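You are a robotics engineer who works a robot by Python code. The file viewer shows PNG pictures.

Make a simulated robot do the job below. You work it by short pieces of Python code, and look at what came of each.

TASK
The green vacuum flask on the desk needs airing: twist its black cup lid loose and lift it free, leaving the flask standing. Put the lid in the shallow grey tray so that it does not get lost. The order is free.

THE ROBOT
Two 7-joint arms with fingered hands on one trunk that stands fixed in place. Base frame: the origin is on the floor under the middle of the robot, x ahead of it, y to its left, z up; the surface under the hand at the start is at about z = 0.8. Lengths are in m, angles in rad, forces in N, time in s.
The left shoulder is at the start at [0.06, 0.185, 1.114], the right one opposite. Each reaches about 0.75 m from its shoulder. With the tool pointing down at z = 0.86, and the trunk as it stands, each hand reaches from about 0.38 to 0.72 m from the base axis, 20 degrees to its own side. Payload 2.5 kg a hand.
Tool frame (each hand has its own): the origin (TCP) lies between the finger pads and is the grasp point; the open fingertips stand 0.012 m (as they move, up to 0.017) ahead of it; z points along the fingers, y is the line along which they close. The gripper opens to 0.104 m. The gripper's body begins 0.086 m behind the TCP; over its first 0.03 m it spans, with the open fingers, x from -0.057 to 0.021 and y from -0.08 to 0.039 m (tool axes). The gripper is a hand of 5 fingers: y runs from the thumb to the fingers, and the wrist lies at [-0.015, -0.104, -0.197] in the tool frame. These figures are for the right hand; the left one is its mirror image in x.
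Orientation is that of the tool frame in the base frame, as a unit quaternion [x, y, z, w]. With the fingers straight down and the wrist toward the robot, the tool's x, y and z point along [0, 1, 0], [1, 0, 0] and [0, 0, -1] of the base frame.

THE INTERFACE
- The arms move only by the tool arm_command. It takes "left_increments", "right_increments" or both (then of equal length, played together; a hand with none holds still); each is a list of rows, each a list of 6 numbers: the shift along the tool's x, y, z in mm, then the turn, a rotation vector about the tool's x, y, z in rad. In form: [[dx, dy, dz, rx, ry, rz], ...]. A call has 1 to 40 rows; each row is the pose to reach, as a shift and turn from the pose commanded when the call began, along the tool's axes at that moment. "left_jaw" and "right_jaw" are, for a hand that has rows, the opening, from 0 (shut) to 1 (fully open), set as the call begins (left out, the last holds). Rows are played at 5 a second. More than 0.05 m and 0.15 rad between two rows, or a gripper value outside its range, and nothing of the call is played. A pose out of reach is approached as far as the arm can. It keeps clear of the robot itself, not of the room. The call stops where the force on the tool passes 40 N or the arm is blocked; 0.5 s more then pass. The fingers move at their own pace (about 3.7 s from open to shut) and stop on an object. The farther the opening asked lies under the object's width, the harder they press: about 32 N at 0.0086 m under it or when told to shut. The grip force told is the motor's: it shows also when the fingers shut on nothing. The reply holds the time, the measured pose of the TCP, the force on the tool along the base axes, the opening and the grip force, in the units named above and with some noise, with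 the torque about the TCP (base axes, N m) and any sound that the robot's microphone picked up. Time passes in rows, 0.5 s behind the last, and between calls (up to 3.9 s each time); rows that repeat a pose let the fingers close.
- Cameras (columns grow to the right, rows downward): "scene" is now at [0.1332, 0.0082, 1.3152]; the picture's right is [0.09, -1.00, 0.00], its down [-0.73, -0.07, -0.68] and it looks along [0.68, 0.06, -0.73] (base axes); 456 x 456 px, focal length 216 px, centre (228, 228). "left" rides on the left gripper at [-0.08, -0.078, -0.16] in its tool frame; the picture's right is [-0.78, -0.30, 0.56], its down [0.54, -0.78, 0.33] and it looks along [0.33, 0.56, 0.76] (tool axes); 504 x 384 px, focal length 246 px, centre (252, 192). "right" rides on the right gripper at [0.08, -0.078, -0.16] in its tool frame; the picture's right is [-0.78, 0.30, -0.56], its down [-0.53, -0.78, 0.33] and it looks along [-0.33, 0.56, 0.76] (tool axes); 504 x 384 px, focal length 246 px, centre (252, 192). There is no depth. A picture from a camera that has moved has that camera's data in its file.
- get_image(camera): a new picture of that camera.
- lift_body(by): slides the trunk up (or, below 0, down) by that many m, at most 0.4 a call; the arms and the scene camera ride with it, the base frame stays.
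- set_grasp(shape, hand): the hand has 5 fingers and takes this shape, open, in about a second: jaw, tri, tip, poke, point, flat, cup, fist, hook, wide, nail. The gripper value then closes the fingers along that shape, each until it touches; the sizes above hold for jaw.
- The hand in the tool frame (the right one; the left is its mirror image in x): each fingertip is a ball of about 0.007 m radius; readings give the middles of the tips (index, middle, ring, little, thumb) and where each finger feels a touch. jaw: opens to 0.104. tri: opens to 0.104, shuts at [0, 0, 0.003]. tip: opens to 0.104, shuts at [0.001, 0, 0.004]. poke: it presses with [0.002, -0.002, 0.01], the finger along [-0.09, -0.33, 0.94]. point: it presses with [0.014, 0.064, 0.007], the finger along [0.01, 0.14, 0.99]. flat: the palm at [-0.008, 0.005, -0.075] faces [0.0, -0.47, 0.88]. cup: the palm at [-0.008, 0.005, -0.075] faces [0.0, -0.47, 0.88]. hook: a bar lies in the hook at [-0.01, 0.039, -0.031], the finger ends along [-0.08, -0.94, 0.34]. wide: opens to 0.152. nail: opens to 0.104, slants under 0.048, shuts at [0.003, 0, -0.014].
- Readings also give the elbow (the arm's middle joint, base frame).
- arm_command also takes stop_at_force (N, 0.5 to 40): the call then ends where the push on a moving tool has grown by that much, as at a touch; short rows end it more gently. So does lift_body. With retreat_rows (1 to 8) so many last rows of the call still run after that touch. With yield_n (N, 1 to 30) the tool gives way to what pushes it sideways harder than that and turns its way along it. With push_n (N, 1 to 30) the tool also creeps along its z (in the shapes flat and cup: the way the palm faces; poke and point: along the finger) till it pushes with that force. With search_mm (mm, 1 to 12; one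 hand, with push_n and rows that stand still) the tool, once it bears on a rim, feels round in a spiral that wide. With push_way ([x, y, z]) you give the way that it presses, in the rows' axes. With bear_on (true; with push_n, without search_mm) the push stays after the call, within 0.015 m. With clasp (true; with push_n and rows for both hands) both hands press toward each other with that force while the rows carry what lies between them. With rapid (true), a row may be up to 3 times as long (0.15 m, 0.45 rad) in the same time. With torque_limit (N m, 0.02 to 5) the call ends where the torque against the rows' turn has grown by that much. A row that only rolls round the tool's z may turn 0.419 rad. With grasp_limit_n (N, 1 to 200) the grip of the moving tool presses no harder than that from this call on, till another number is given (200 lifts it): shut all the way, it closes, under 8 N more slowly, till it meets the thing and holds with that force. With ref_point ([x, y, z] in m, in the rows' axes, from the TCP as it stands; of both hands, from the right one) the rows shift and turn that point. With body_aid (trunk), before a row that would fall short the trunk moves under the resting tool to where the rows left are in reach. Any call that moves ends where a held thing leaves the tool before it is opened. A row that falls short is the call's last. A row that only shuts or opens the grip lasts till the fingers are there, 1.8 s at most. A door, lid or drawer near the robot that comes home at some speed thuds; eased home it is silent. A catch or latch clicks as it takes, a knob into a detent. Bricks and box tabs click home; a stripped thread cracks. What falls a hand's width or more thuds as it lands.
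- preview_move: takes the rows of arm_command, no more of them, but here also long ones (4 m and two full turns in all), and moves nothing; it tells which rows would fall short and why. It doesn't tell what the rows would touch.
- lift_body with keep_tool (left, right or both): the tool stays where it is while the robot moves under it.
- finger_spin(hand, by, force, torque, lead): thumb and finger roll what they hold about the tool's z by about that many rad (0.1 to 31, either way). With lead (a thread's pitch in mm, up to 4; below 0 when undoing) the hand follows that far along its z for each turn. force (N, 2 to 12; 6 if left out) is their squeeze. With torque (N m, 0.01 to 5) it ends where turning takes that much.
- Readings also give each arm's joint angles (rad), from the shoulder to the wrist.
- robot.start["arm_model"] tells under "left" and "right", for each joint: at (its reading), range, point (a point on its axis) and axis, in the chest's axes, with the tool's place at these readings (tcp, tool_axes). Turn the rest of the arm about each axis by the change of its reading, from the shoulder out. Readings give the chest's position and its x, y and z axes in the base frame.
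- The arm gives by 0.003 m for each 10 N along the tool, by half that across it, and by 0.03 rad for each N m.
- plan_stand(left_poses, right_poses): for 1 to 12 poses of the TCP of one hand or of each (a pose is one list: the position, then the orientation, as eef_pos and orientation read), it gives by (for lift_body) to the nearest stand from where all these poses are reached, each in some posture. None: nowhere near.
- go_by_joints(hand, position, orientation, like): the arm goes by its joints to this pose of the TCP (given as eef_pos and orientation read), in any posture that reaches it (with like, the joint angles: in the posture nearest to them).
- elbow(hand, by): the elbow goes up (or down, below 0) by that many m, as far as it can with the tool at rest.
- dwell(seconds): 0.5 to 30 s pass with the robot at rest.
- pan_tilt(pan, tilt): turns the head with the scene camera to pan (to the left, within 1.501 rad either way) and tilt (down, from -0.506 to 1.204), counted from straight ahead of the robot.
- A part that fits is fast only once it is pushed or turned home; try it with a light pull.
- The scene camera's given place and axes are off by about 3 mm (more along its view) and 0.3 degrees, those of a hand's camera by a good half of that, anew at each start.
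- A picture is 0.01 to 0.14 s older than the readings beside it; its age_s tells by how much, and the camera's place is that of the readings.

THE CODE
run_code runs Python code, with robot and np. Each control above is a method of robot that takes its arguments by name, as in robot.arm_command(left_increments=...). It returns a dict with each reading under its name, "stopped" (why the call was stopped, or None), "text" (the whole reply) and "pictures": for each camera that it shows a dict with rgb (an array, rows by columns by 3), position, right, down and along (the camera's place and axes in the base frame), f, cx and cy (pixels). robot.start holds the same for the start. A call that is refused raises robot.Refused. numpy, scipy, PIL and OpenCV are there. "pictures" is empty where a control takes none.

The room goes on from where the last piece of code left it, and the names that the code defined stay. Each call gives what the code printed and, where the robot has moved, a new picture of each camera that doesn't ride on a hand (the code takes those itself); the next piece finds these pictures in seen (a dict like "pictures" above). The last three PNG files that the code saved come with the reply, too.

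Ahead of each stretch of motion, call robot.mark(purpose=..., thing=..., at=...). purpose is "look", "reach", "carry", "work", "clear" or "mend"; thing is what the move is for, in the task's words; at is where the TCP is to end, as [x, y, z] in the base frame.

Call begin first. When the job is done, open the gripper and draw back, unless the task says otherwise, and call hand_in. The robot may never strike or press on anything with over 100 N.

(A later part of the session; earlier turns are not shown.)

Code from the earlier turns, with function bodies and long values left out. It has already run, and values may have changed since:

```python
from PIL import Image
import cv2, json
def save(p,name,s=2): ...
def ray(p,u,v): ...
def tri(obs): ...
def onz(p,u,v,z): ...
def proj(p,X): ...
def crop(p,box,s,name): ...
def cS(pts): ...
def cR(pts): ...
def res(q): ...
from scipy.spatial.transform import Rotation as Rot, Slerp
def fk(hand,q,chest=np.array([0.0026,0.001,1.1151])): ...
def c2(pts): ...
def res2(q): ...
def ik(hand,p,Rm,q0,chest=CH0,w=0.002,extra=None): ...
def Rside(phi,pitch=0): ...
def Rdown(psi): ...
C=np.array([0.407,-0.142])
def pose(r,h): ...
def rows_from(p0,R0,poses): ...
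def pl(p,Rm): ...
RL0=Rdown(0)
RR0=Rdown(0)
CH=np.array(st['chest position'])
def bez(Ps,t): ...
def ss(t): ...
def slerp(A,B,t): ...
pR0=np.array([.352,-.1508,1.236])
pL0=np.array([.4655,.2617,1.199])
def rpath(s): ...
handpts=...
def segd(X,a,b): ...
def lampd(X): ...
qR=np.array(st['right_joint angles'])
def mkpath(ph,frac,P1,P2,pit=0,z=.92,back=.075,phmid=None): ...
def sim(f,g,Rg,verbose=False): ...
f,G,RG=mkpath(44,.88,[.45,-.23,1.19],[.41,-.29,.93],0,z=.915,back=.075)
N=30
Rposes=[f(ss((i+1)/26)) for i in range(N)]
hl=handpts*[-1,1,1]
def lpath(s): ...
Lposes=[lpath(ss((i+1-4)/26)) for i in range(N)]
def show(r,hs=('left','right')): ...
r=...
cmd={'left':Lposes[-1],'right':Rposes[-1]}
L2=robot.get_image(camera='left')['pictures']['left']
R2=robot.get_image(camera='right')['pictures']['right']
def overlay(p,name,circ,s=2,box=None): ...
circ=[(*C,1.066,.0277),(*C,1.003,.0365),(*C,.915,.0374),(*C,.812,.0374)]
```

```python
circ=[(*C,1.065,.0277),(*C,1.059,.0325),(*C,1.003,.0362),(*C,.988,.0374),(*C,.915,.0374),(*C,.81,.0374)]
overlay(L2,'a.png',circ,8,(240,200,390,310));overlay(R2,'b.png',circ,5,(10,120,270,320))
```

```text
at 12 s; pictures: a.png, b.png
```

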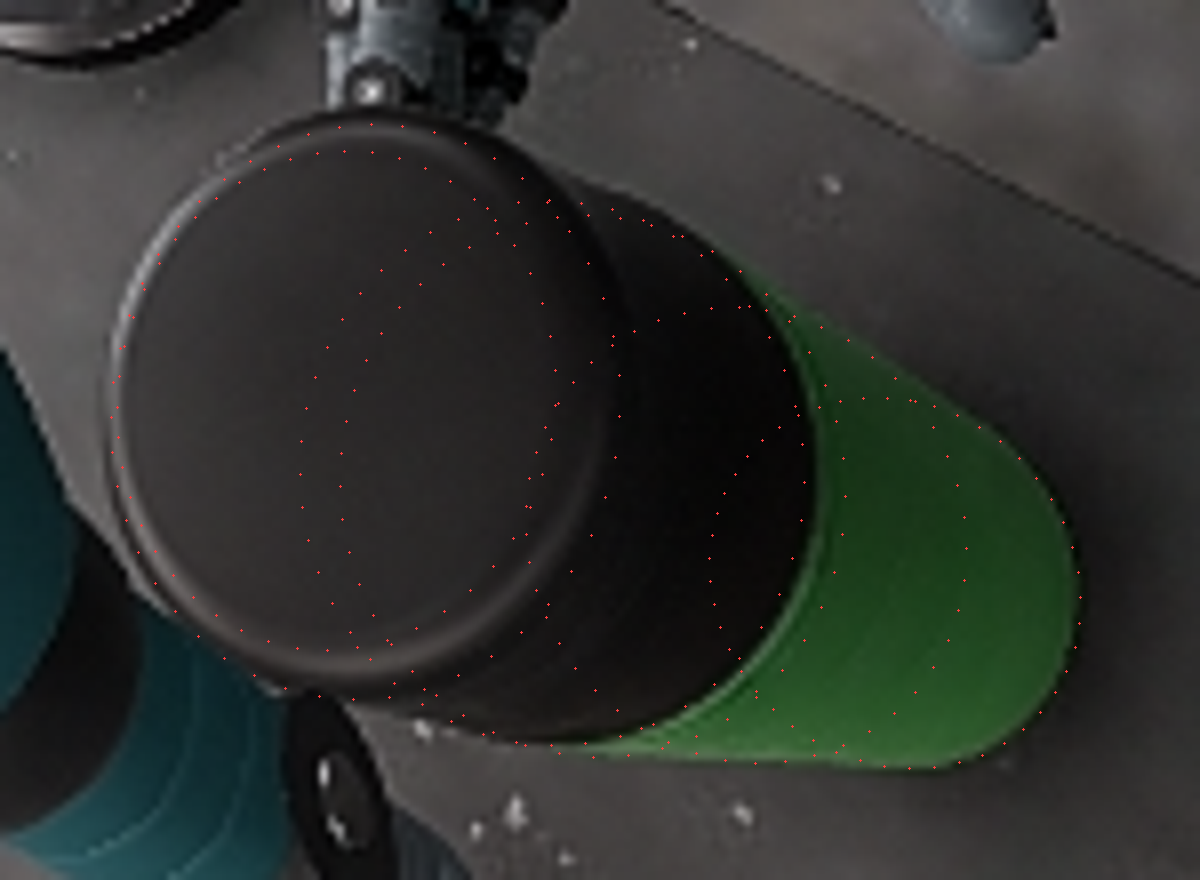

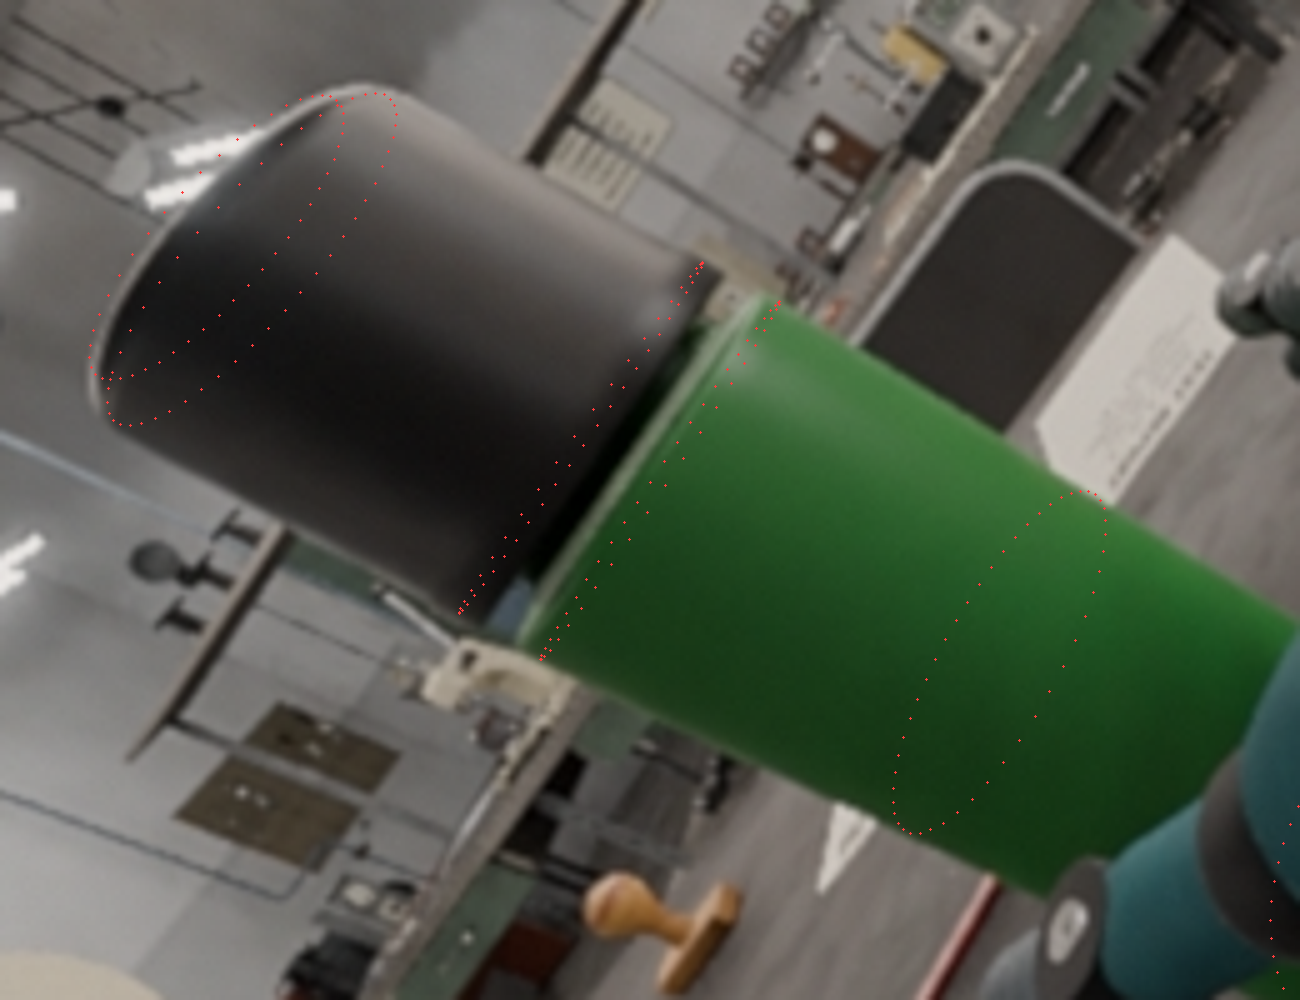

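```python
C=np.array([.4065,-.1425])
for h in cmd: cmd[h]=(np.array(r[h+'_eef_pos']),cmd[h][1])
def move(left=None,right=None,**kw):
    a={}
    for h,ps in (('left',left),('right',right)):
        if ps is not None: a[h+'_increments']=rows_from(*cmd[h],ps)
    r=robot.arm_command(**a,**kw)
    for h,ps in (('left',left),('right',right)):
        if ps is not None: cmd[h]=ps[-1] if (r['stopped'] is None and 'push_n' not in kw and 'yield_n' not in kw) else pose(r,h)
    return r
def line(h,p,Rm,n,ease=True):
    p0,R0=cmd[h];ts=[(ss if ease else float)((i+1)/n) for i in range(n)]
    return [(p0+(np.array(p)-p0)*t,slerp(R0,Rm,t)) for t in ts]
G=np.array([*C,.915])-RG[:,2]*.002
robot.mark(purpose='reach',thing='green vacuum flask and its black cup lid',at=G.tolist())
r=move(left=line('left',[*C,1.049],cmd['left'][1],8,False),right=line('right',G,RG,8,False),stop_at_force=6)
show(r)
L2=robot.get_image(camera='left')['pictures']['left'];R2=robot.get_image(camera='right')['pictures']['right']
circ=[(*C,1.064,.028),(*C,1.0,.0362),(*C,.915,.0374),(*C,.81,.0374)]
overlay(L2,'a.png',circ);overlay(R2,'b.png',circ)
```

```text
t 15.5 stopped: None
left_eef_pos: [0.4059, -0.1395, 1.0494]
left_orientation: [0.966, -0.259, -0.001, -0.001]
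left_wrist_force: [0.2, -0.7, 1.7]
left_ft_torque: [0.01, -0.04, 0.05]
left_width: 0.1019
left_grip_force: 0.0
left_shape: tri
left_fingertips: [[-0.0093, 0.0577, 0.0027], [0.0088, 0.0587, 0.0038], [0.0251, -0.008, -0.0552], [0.0366, -0.0089, -0.062], [-0.0006, -0.0603, 0.0014]]
left_joint angles: [1.604, -0.028, -1.492, 1.047, 2.114, -1.321, -1.066]
left_elbow: [0.329, 0.1601, 1.2253]
right_eef_pos: [0.4056, -0.1435, 0.915]
right_orientation: [0.655, 0.264, 0.656, -0.266]
right_wrist_force: [-0.2, 0.8, 0.2]
right_ft_torque: [0.01, 0.02, 0.0]
right_width: 0.1037
right_grip_force: 0.1
right_shape: jaw
right_fingertips: [[0.0064, 0.0584, 0.0031], [-0.0116, 0.0592, 0.0041], [-0.0286, 0.0586, 0.0001], [-0.0434, 0.0573, -0.0193], [0.0003, -0.0592, 0.0014]]
right_joint angles: [-0.456, 0.473, -0.325, 1.883, -2.012, -0.426, -2.393]
right_elbow: [-0.0318, -0.3041, 0.9903]
left joints allow a turn about the tool's z of: [0.349, -2.269]
right joints allow a turn about the tool's z of: [0.175, -1.745]
chest position: [0.0041, -0.0012, 1.217]
at 15 s; pictures: scene, a.png, b.png
```

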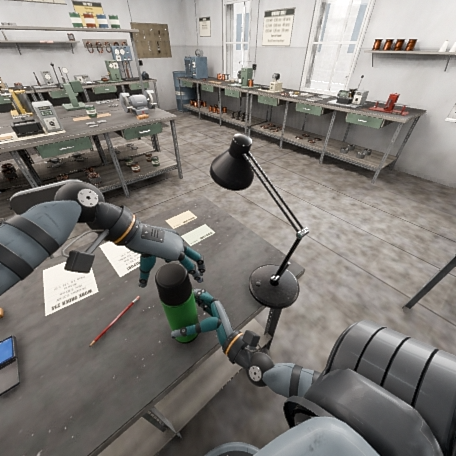

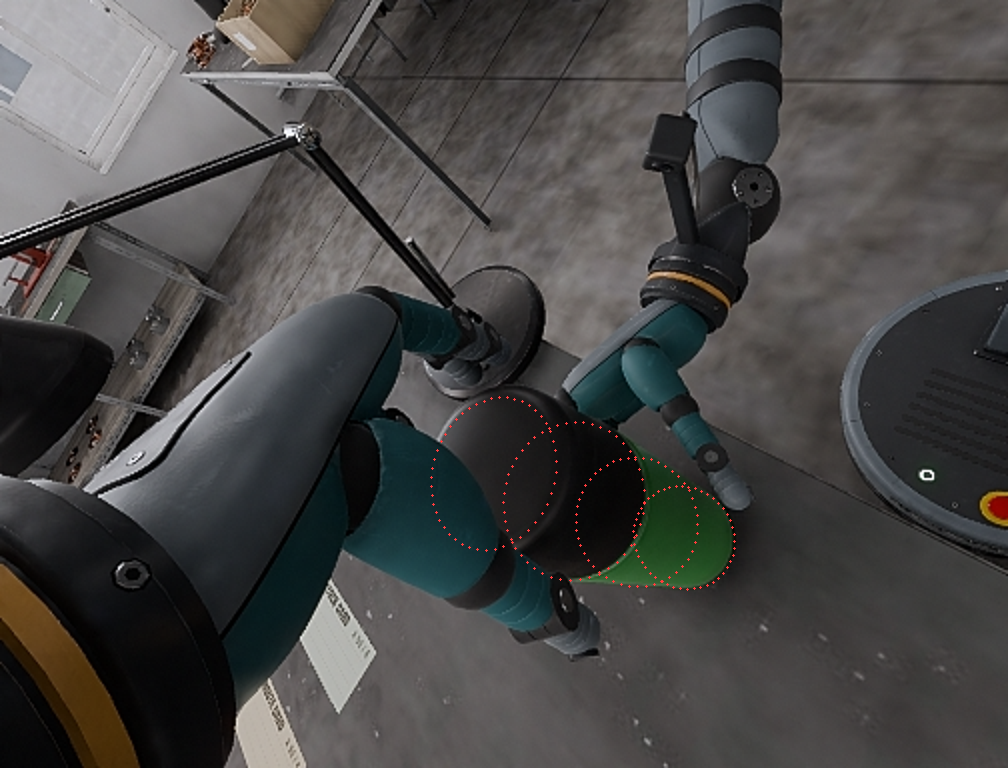

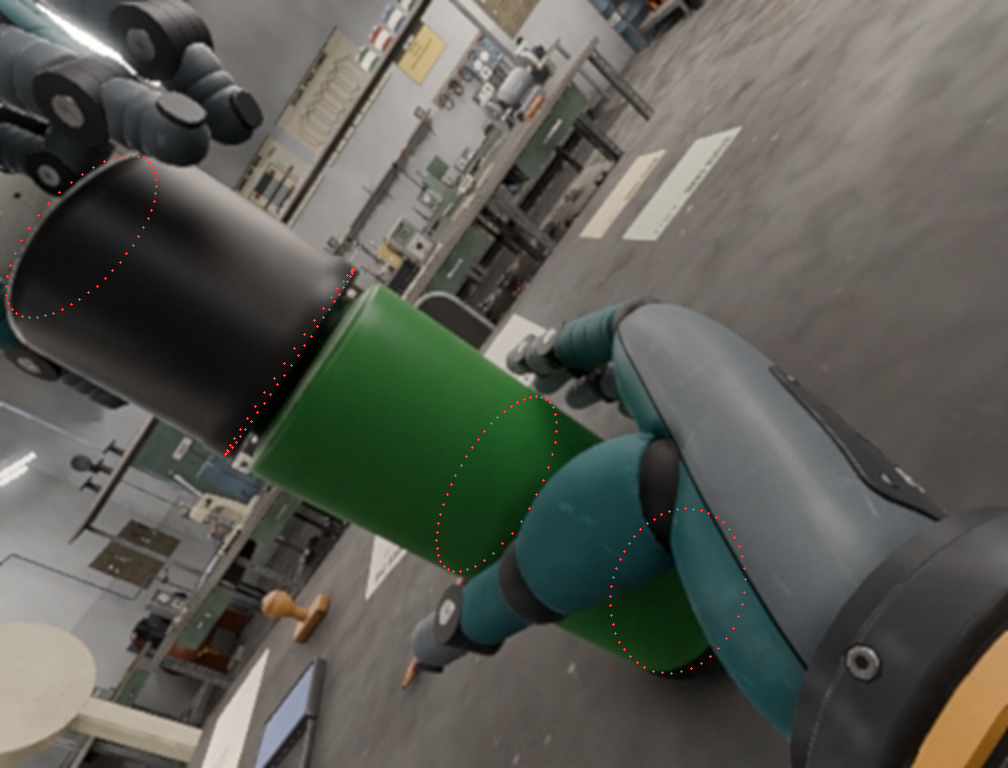

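```python
robot.mark(purpose='reach',thing='green vacuum flask',at=G.tolist())
cmd['left']=(np.array([.406,-.140,1.049]),cmd['left'][1])
r=move(left=[(np.array([*C,1.049]),cmd['left'][1])]*6,right=[cmd['right']]*6,right_jaw=0)
show(r)
L2=robot.get_image(camera='left')['pictures']['left'];R2=robot.get_image(camera='right')['pictures']['right']
overlay(L2,'a.png',circ);overlay(R2,'b.png',circ)
```

```text
t 17.1 stopped: None
left_eef_pos: [0.4076, -0.1424, 1.0496]
left_orientation: [0.966, -0.258, 0.0, -0.001]
left_wrist_force: [-0.6, -0.1, 0.6]
left_mean force: [0.18, -0.27, 0.07]
left_ft_torque: [-0.01, -0.03, 0.02]
left_width: 0.1019
left_grip_force: 0.1
left_shape: tri
left_fingertips: [[-0.0093, 0.0577, 0.0027], [0.0088, 0.0587, 0.0038], [0.0251, -0.008, -0.0552], [0.0366, -0.0089, -0.062], [-0.0006, -0.0603, 0.0014]]
left_joint angles: [1.602, -0.038, -1.489, 1.033, 2.112, -1.321, -1.07]
left_elbow: [0.329, 0.1567, 1.226]
right_eef_pos: [0.4056, -0.1426, 0.9164]
right_orientation: [0.655, 0.264, 0.657, -0.265]
right_wrist_force: [-0.4, -0.2, -0.5]
right_mean force: [0.27, -0.34, -0.12]
right_ft_torque: [-0.04, -0.05, 0.0]
right_width: 0.0675
right_grip_force: 31.8
right_shape: jaw
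right_fingertips: [[0.0063, 0.0421, 0.0042], [-0.0113, 0.0431, 0.0037], [-0.0276, 0.0425, 0.0003], [-0.0418, 0.04, -0.0118], [0.0, -0.0411, 0.0024]]
right_touch: [[0.0057, 0.0375, 0.0056], [-0.0117, 0.038, 0.0047], [-0.0272, 0.0376, 0.0015], [-0.0421, 0.0347, -0.0124], [-0.0002, -0.0357, 0.0011]]
right_joint angles: [-0.459, 0.471, -0.325, 1.887, -2.012, -0.424, -2.398]
right_elbow: [-0.031, -0.3022, 0.9878]
left joints allow a turn about the tool's z of: [0.349, -2.269]
right joints allow a turn about the tool's z of: [0.175, -1.745]
chest position: [0.0041, -0.0014, 1.217]
at 17 s; pictures: scene, a.png, b.png
```

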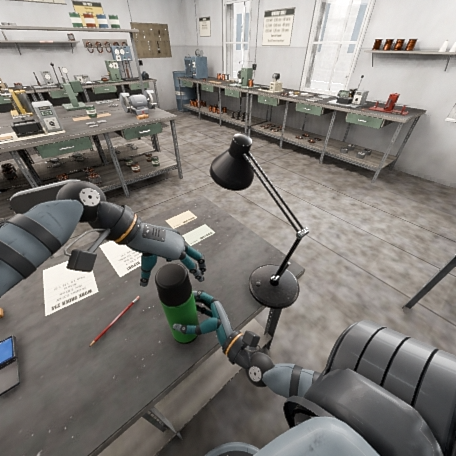

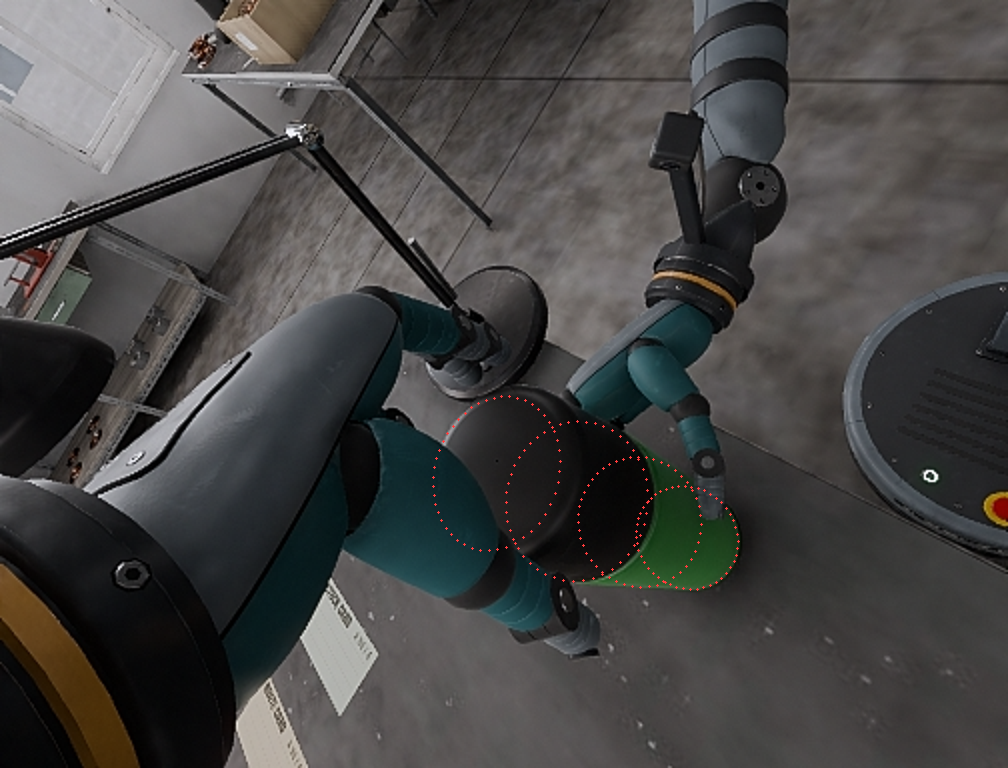

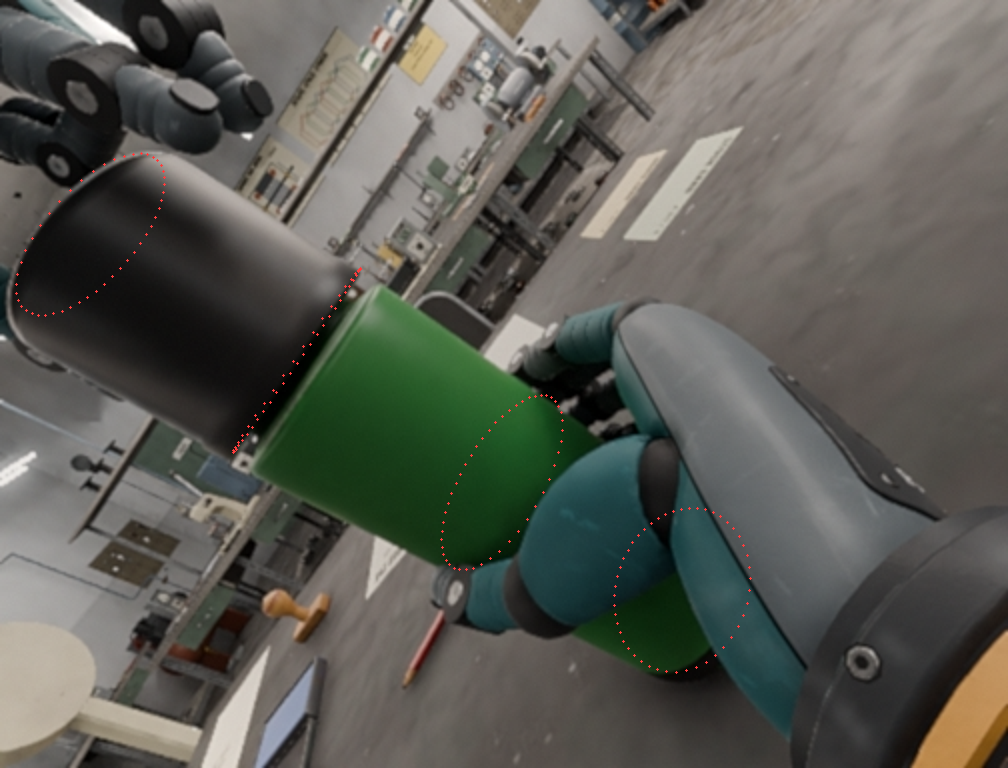

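```python
robot.mark(purpose='reach',thing='black cup lid',at=[*C,1.049])
r=move(left=[cmd['left']]*5,left_jaw=0)
show(r)
L3=robot.get_image(camera='left')['pictures']['left'];R3=robot.get_image(camera='right')['pictures']['right']
overlay(L3,'a.png',circ);overlay(R3,'b.png',circ)
```

```text
t 20.0 stopped: None
left_eef_pos: [0.4077, -0.1422, 1.0495]
left_orientation: [0.966, -0.257, 0.0, -0.002]
left_wrist_force: [0.0, 1.8, -0.1]
left_mean force: [0.04, 0.41, 0.0]
left_ft_torque: [0.07, -0.05, 0.07]
left_width: 0.0569
left_grip_force: 31.7
left_shape: tri
left_fingertips: [[-0.0094, 0.0384, 0.0033], [0.0095, 0.0402, 0.0039], [0.0248, -0.0058, -0.0645], [0.0363, -0.0077, -0.0698], [-0.0003, -0.041, 0.0026]]
left_touch: [[-0.0091, 0.0346, 0.0039], [0.0081, 0.0357, 0.0039], -, -, [0.0001, -0.0365, 0.0029]]
left_joint angles: [1.604, -0.04, -1.491, 1.03, 2.11, -1.323, -1.068]
left_elbow: [0.3288, 0.1548, 1.2274]
right_eef_pos: [0.4053, -0.1433, 0.9165]
right_orientation: [0.654, 0.262, 0.658, -0.265]
right_wrist_force: [-0.7, -1.6, 0.9]
right_mean force: [-0.26, -0.44, 0.59]
right_ft_torque: [-0.03, -0.01, -0.04]
right_width: 0.0591
right_grip_force: 32.0
right_shape: jaw
right_fingertips: [[0.0056, 0.0424, 0.0042], [-0.0113, 0.0431, 0.0037], [-0.0276, 0.0425, 0.0003], [-0.043, 0.0414, -0.0117], [0.0008, -0.039, 0.0028]]
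right_touch: [[0.0058, 0.0387, 0.0051], [-0.0104, 0.0393, 0.0046], [-0.0275, 0.0376, 0.001], [-0.0434, 0.0362, -0.011], [0.0005, -0.0349, 0.0012]]
right_joint angles: [-0.459, 0.471, -0.325, 1.887, -2.011, -0.426, -2.396]
right_elbow: [-0.031, -0.3022, 0.9878]
left joints allow a turn about the tool's z of: [0.349, -2.269]
chest position: [0.0038, -0.0013, 1.217]
at 20 s; pictures: scene, a.png, b.png
```

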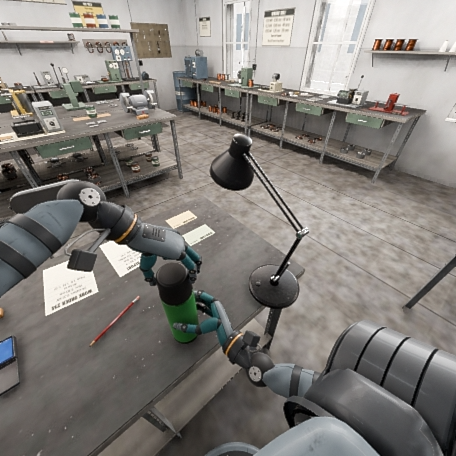

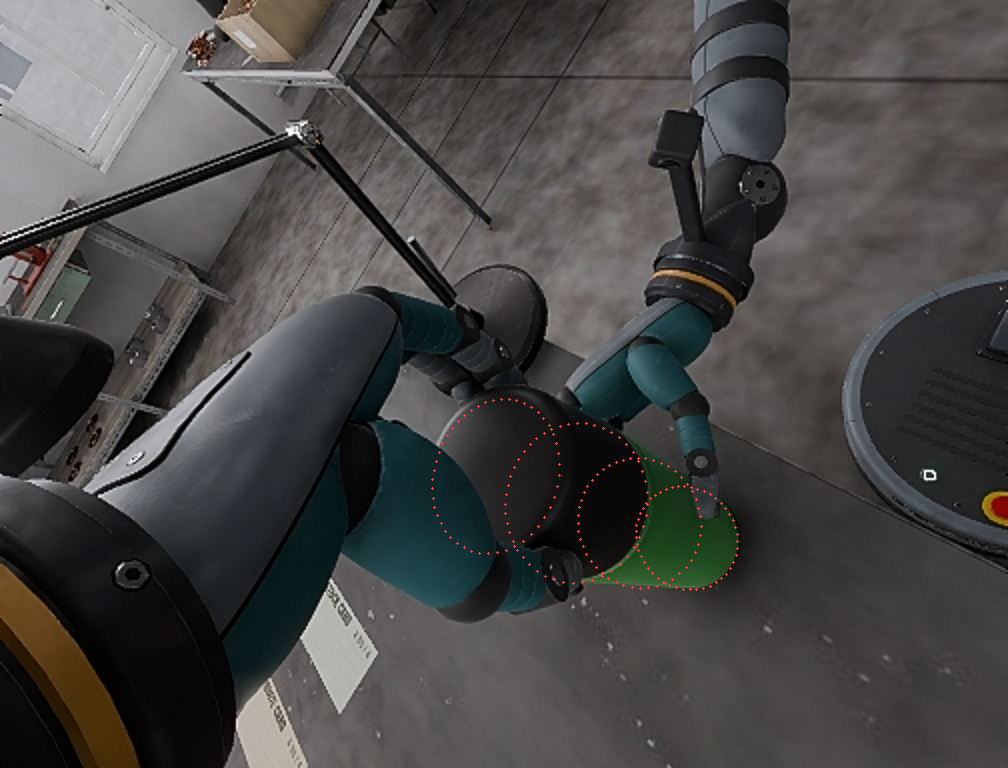

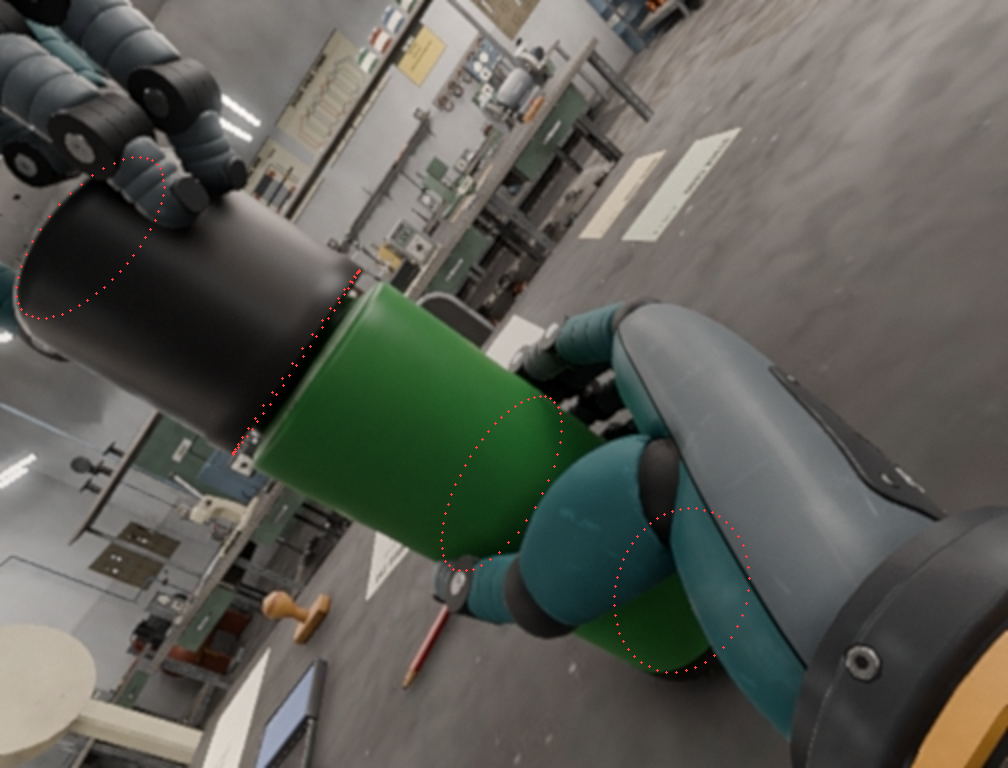

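```python
def turn(a0,a1,n,z0,z1):
    return [(np.array([*cmd['left'][0][:2],z0+(z1-z0)*(i+1)/n]),Rdown(np.radians(a0+(a1-a0)*(i+1)/n))) for i in range(n)]
print(robot.preview_move(left_increments=rows_from(*cmd['left'],turn(-120,30,15,1.049,1.05)))['text'])
robot.mark(purpose='work',thing='black cup lid',at=[*C,1.05])
r=move(left=turn(-120,-96,5,1.049,1.0492),torque_limit=2.5)
show(r)
if r['stopped'] is None and abs(r['left_ft_torque'][2])<0.4 and np.linalg.norm(r['left_wrist_force'])<8:
    r=move(left=turn(-96,10,11,1.0492,1.0502),torque_limit=1.5)
    show(r)
L3=robot.get_image(camera='left')['pictures']['left'];R3=robot.get_image(camera='right')['pictures']['right']
overlay(L3,'a.png',circ);overlay(R3,'b.png',circ)
```

```text
every row is in reach
left fingertips at the last pose, as now bent (base frame): [[0.444, -0.132, 1.046], [0.437, -0.116, 1.046], [0.389, -0.125, 1.114], [0.383, -0.116, 1.12], [0.372, -0.165, 1.047]]
t 21.5 stopped: None
left_eef_pos: [0.4046, -0.1432, 1.0498]
left_orientation: [0.998, -0.069, -0.004, 0.003]
left_wrist_force: [-2.3, 0.9, -0.6]
left_ft_torque: [-0.14, 0.1, -1.2]
left_width: 0.0531
left_grip_force: 32.0
left_shape: tri
left_fingertips: [[-0.0103, 0.0355, 0.0038], [0.0065, 0.0402, 0.004], [0.0253, -0.0045, -0.0659], [0.0365, -0.0038, -0.0711], [0.0101, -0.0412, 0.0021]]
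left_touch: [[-0.0101, 0.0318, 0.0031], [0.0072, 0.0359, 0.0038], -, -, [0.0102, -0.0357, 0.0022]]
left_joint angles: [1.667, 0.11, -1.583, 1.346, 1.998, -1.019, -0.562]
left_elbow: [0.3279, 0.1935, 1.2398]
right_eef_pos: [0.4053, -0.1419, 0.9156]
right_orientation: [0.651, 0.273, 0.652, -0.277]
right_wrist_force: [1.4, -2.2, 1.6]
right_ft_torque: [0.05, -0.04, 1.16]
right_width: 0.0588
right_grip_force: 31.5
right_shape: jaw
right_fingertips: [[0.0056, 0.0424, 0.0042], [-0.0113, 0.0431, 0.0037], [-0.0276, 0.0425, 0.0003], [-0.0426, 0.0425, -0.0121], [-0.0005, -0.0379, 0.0026]]
right_touch: [[0.0052, 0.0385, 0.0043], [-0.011, 0.0392, 0.0034], [-0.0276, 0.0378, -0.0006], [-0.0425, 0.0381, -0.01], [-0.0001, -0.0337, 0.0037]]
right_joint angles: [-0.452, 0.508, -0.332, 1.895, -2.012, -0.412, -2.367]
right_elbow: [-0.0243, -0.3111, 0.9925]
left joints allow a turn about the tool's z of: [0.698, -1.745]
chest position: [0.0035, -0.0025, 1.2146]
at 21 s; pictures: scene, a.png, b.png
```

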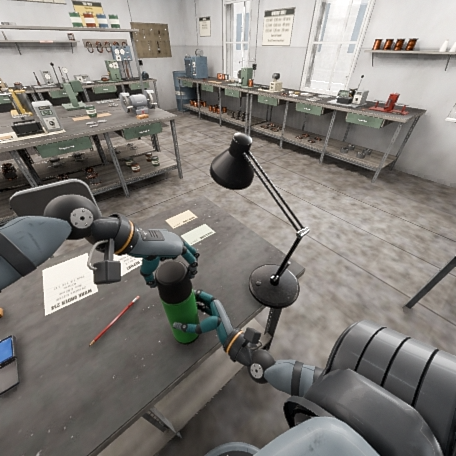

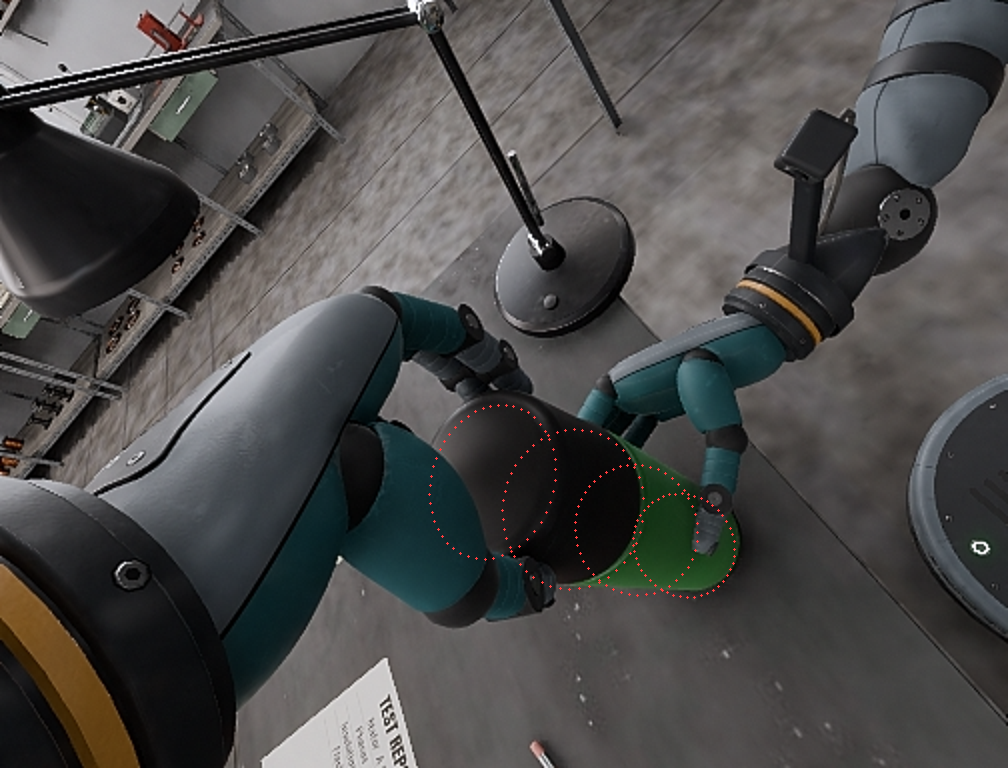

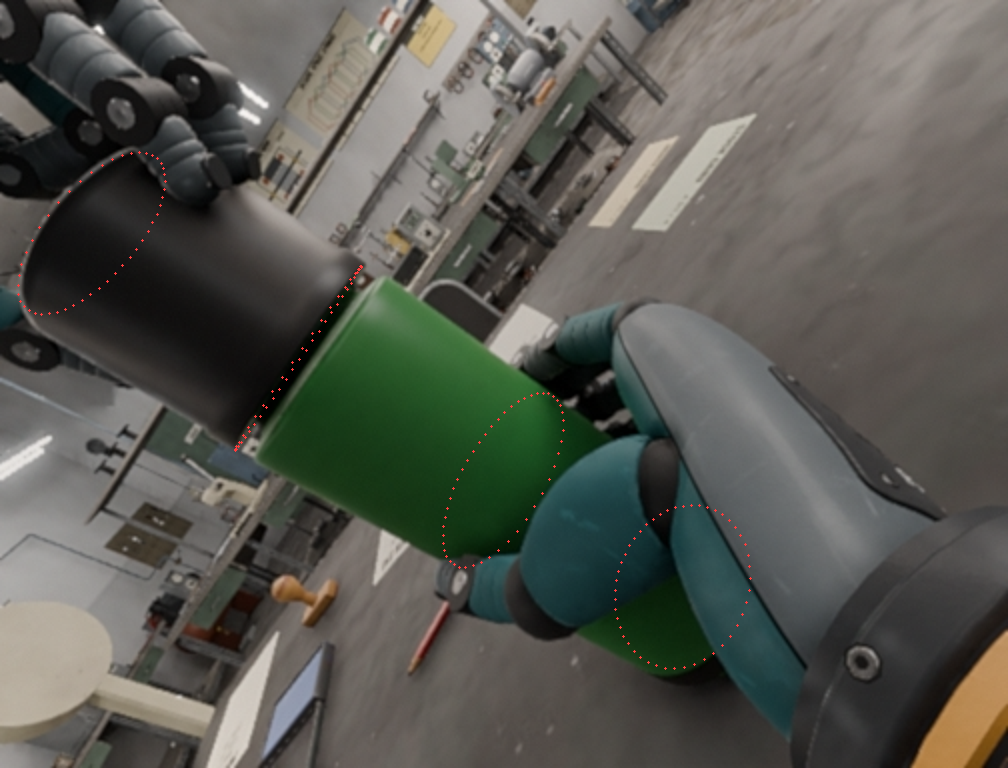

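```python
r=move(left=turn(-96,-76,4,1.0492,1.0494),torque_limit=1.3)
show(r)
if r['stopped'] is None and abs(r['left_ft_torque'][2])<0.7 and np.linalg.norm(r['left_wrist_force'])<8:
    r=move(left=turn(-76,20,10,1.0494,1.0503),torque_limit=1.2)
    show(r)
L3=robot.get_image(camera='left')['pictures']['left'];R3=robot.get_image(camera='right')['pictures']['right']
overlay(L3,'a.png',circ);overlay(R3,'b.png',circ)
```

```text
t 22.8 stopped: None
left_eef_pos: [0.4092, -0.1446, 1.0493]
left_orientation: [0.993, 0.118, 0.001, 0.001]
left_wrist_force: [1.4, -2.7, -0.5]
left_ft_torque: [-0.16, -0.2, -0.06]
left_width: 0.0519
left_grip_force: 31.5
left_shape: tri
left_fingertips: [[-0.0051, 0.0378, 0.0045], [0.0127, 0.035, 0.0033], [0.0253, -0.0045, -0.0659], [0.0365, -0.0038, -0.0711], [-0.0197, -0.039, 0.002]]
left_touch: [[-0.0051, 0.0354, 0.0043], [0.0113, 0.0324, 0.0031], -, -, [-0.0165, -0.0349, 0.0007]]
left_joint angles: [1.803, 0.157, -1.737, 1.55, 1.778, -0.799, 0.038]
left_elbow: [0.3215, 0.2072, 1.2695]
right_eef_pos: [0.4055, -0.1426, 0.9159]
right_orientation: [0.653, 0.269, 0.655, -0.269]
right_wrist_force: [-3.1, 2.2, 1.1]
right_ft_torque: [-0.07, -0.06, 0.1]
right_width: 0.0568
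right_grip_force: 32.1
right_shape: jaw
right_fingertips: [[0.0062, 0.041, 0.0044], [-0.0111, 0.0413, 0.0034], [-0.0279, 0.0421, -0.0009], [-0.0426, 0.0413, -0.0114], [-0.0023, -0.04, 0.0032]]
right_touch: [[0.006, 0.0369, 0.0039], [-0.0115, 0.0371, 0.004], [-0.0269, 0.0375, 0.0001], [-0.0431, 0.0361, -0.01], [-0.0018, -0.0347, 0.0036]]
right_joint angles: [-0.459, 0.487, -0.325, 1.897, -2.011, -0.417, -2.389]
right_elbow: [-0.0306, -0.3072, 0.9875]
left joints allow a turn about the tool's z of: [1.047, -1.396]
chest position: [0.0019, -0.0021, 1.2161]
t 25.2 stopped: None
left_eef_pos: [0.4066, -0.1449, 1.0511]
left_orientation: [0.573, 0.82, -0.002, -0.001]
left_wrist_force: [0.1, -5.2, -0.1]
left_ft_torque: [-0.03, 0.04, -0.08]
left_width: 0.0531
left_grip_force: 32.2
left_shape: tri
left_fingertips: [[-0.0087, 0.0383, 0.0039], [0.0094, 0.0396, 0.0038], [0.0253, -0.0045, -0.0659], [0.0365, -0.0038, -0.0711], [0.0005, -0.0397, 0.0031]]
left_touch: [[-0.0073, 0.0344, 0.0035], [0.0081, 0.0366, 0.0041], -, -, [-0.0001, -0.0356, 0.0034]]
left_joint angles: [1.77, -0.278, -1.618, 1.414, 1.192, -1.78, 1.99]
left_elbow: [0.3106, 0.0927, 1.2647]
right_eef_pos: [0.4059, -0.1426, 0.9159]
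right_orientation: [0.653, 0.269, 0.657, -0.264]
right_wrist_force: [-1.9, 4.4, 0.6]
right_ft_torque: [-0.33, -0.25, 0.12]
right_width: 0.0566
right_grip_force: 31.7
right_shape: jaw
right_fingertips: [[0.0062, 0.041, 0.0044], [-0.0096, 0.0408, 0.0044], [-0.0279, 0.0413, 0.0008], [-0.0418, 0.0411, -0.0127], [-0.0006, -0.0401, 0.0022]]
right_touch: [[0.0056, 0.0372, 0.0044], [-0.0097, 0.0367, 0.004], [-0.0284, 0.0369, 0.0003], [-0.0416, 0.0373, -0.0102], [-0.0006, -0.0347, 0.0027]]
right_joint angles: [-0.461, 0.468, -0.321, 1.897, -2.012, -0.415, -2.412]
right_elbow: [-0.0294, -0.3016, 0.9867]
left joints allow a turn about the tool's z of: [2.793, -0.175]
chest position: [0.0026, -0.0019, 1.2131]
at 25 s; pictures: scene, a.png, b.png
```

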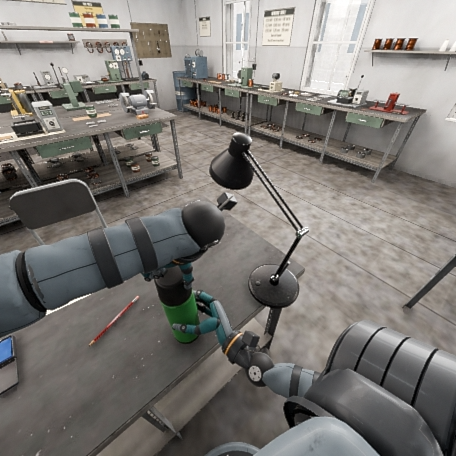

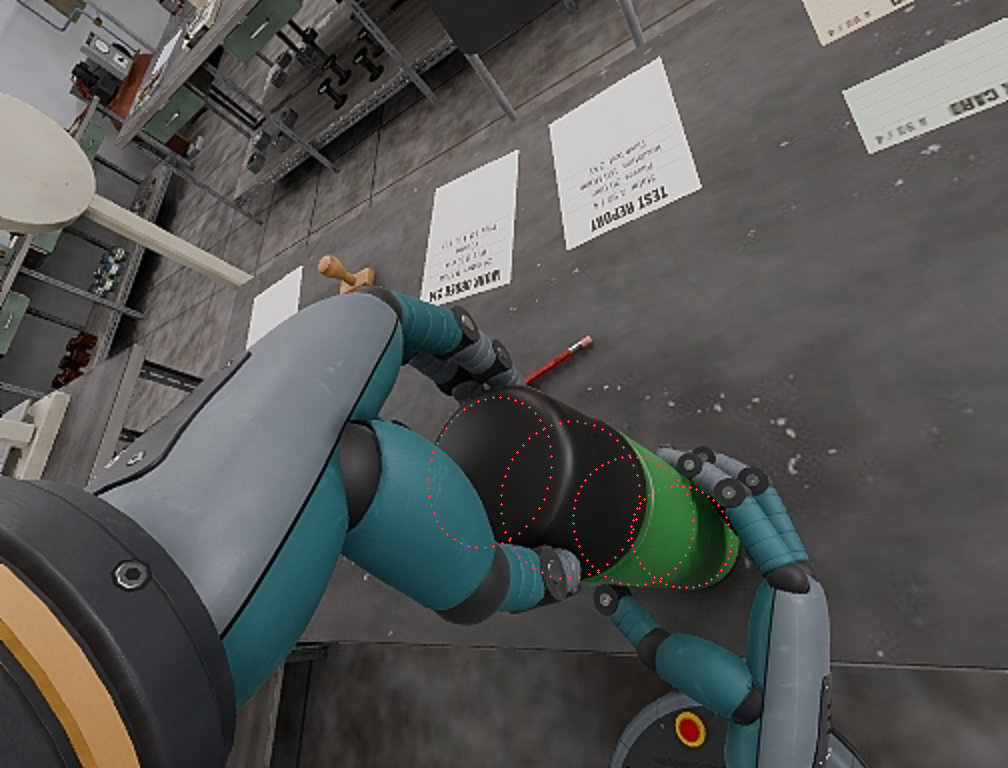

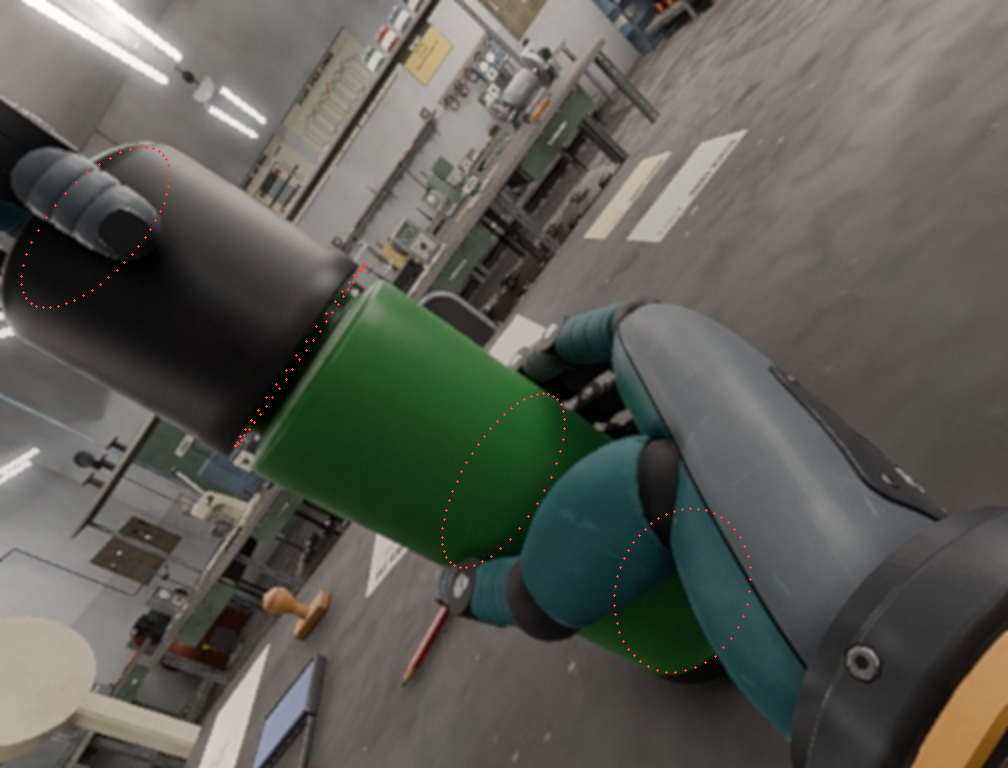

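```python
def regrip(a_from,z):
    p=np.array([C[0]-.0005,C[1],z]);p0=cmd['left'][0]
    ps=[cmd['left']]*4+[(p0+(p-p0)*min(1,(i+1)/3),Rdown(np.radians(a_from+(-120-a_from)*ss((i+1)/11)))) for i in range(11)]
    # shift only in the first, small-turn rows
    r=move(left=ps,left_jaw=0.88);show(r,('left',))
    return r
robot.mark(purpose='work',thing='black cup lid',at=[*C,1.051])
try:
    r=regrip(20,1.0508)
except robot.Refused as e: print('refused',e)
else:
    if r['stopped'] is None and np.linalg.norm(np.array(r['left_eef_pos'][:2])-C)<.004:
        r=move(left=[cmd['left']]*3,left_jaw=0);show(r)
L3=robot.get_image(camera='left')['pictures']['left'];R3=robot.get_image(camera='right')['pictures']['right']
overlay(L3,'a.png',circ);overlay(R3,'b.png',circ)
```

```text
t 30.0 stopped: None
left_eef_pos: [0.4052, -0.1434, 1.0505]
left_orientation: [0.965, -0.261, -0.003, 0.0]
left_wrist_force: [-0.1, -0.2, 0.7]
left_ft_torque: [-0.02, 0.0, -0.01]
left_width: 0.091
left_grip_force: 0.0
left_shape: tri
left_fingertips: [[-0.0085, 0.0533, 0.0036], [0.0091, 0.0522, 0.0033], [0.0249, -0.0068, -0.0561], [0.0367, -0.0078, -0.0617], [0.0, -0.0532, 0.003]]
left_joint angles: [1.557, -0.052, -1.388, 1.023, 2.018, -1.384, -1.044]
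left_elbow: [0.3306, 0.1471, 1.2157]
left joints allow a turn about the tool's z of: [0.349, -2.443]
chest position: [0.0029, -0.0023, 1.2128]
t 32.2 stopped: None
left_eef_pos: [0.4056, -0.1431, 1.0503]
left_orientation: [0.966, -0.26, -0.002, -0.002]
left_wrist_force: [0.9, 1.4, -0.7]
left_mean force: [0.08, 0.17, 0.11]
left_ft_torque: [0.08, -0.02, -0.04]
left_width: 0.0568
left_grip_force: 32.3
left_shape: tri
left_fingertips: [[-0.0088, 0.0401, 0.0043], [0.0085, 0.0434, 0.0038], [0.0246, -0.0058, -0.0642], [0.036, -0.0061, -0.0683], [0.0, -0.0384, 0.0027]]
left_touch: [[-0.0072, 0.0367, 0.0033], [0.0095, 0.0377, 0.0034], -, -, [-0.001, -0.0345, 0.0032]]
left_joint angles: [1.559, -0.052, -1.389, 1.021, 2.014, -1.386, -1.04]
left_elbow: [0.3306, 0.1471, 1.2157]
right_eef_pos: [0.4051, -0.1443, 0.9155]
right_orientation: [0.654, 0.265, 0.657, -0.266]
right_wrist_force: [-1.1, -0.7, 0.5]
right_mean force: [-0.29, -0.52, -0.01]
right_ft_torque: [-0.05, -0.04, 0.08]
right_width: 0.0563
right_grip_force: 31.6
right_shape: jaw
right_fingertips: [[0.0062, 0.041, 0.0044], [-0.0112, 0.0417, 0.0044], [-0.0264, 0.0419, -0.0004], [-0.0422, 0.0398, -0.0122], [0.0012, -0.0385, 0.0039]]
right_touch: [[0.0059, 0.0371, 0.0044], [-0.0114, 0.0367, 0.0038], [-0.0275, 0.0368, -0.0003], [-0.042, 0.0364, -0.0099], [-0.0006, -0.0355, 0.0026]]
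right_joint angles: [-0.463, 0.471, -0.318, 1.897, -2.007, -0.415, -2.403]
right_elbow: [-0.035, -0.3018, 0.9894]
left joints allow a turn about the tool's z of: [0.349, -2.443]
chest position: [0.0029, -0.0023, 1.2128]
at 32 s; pictures: scene, a.png, b.png
```

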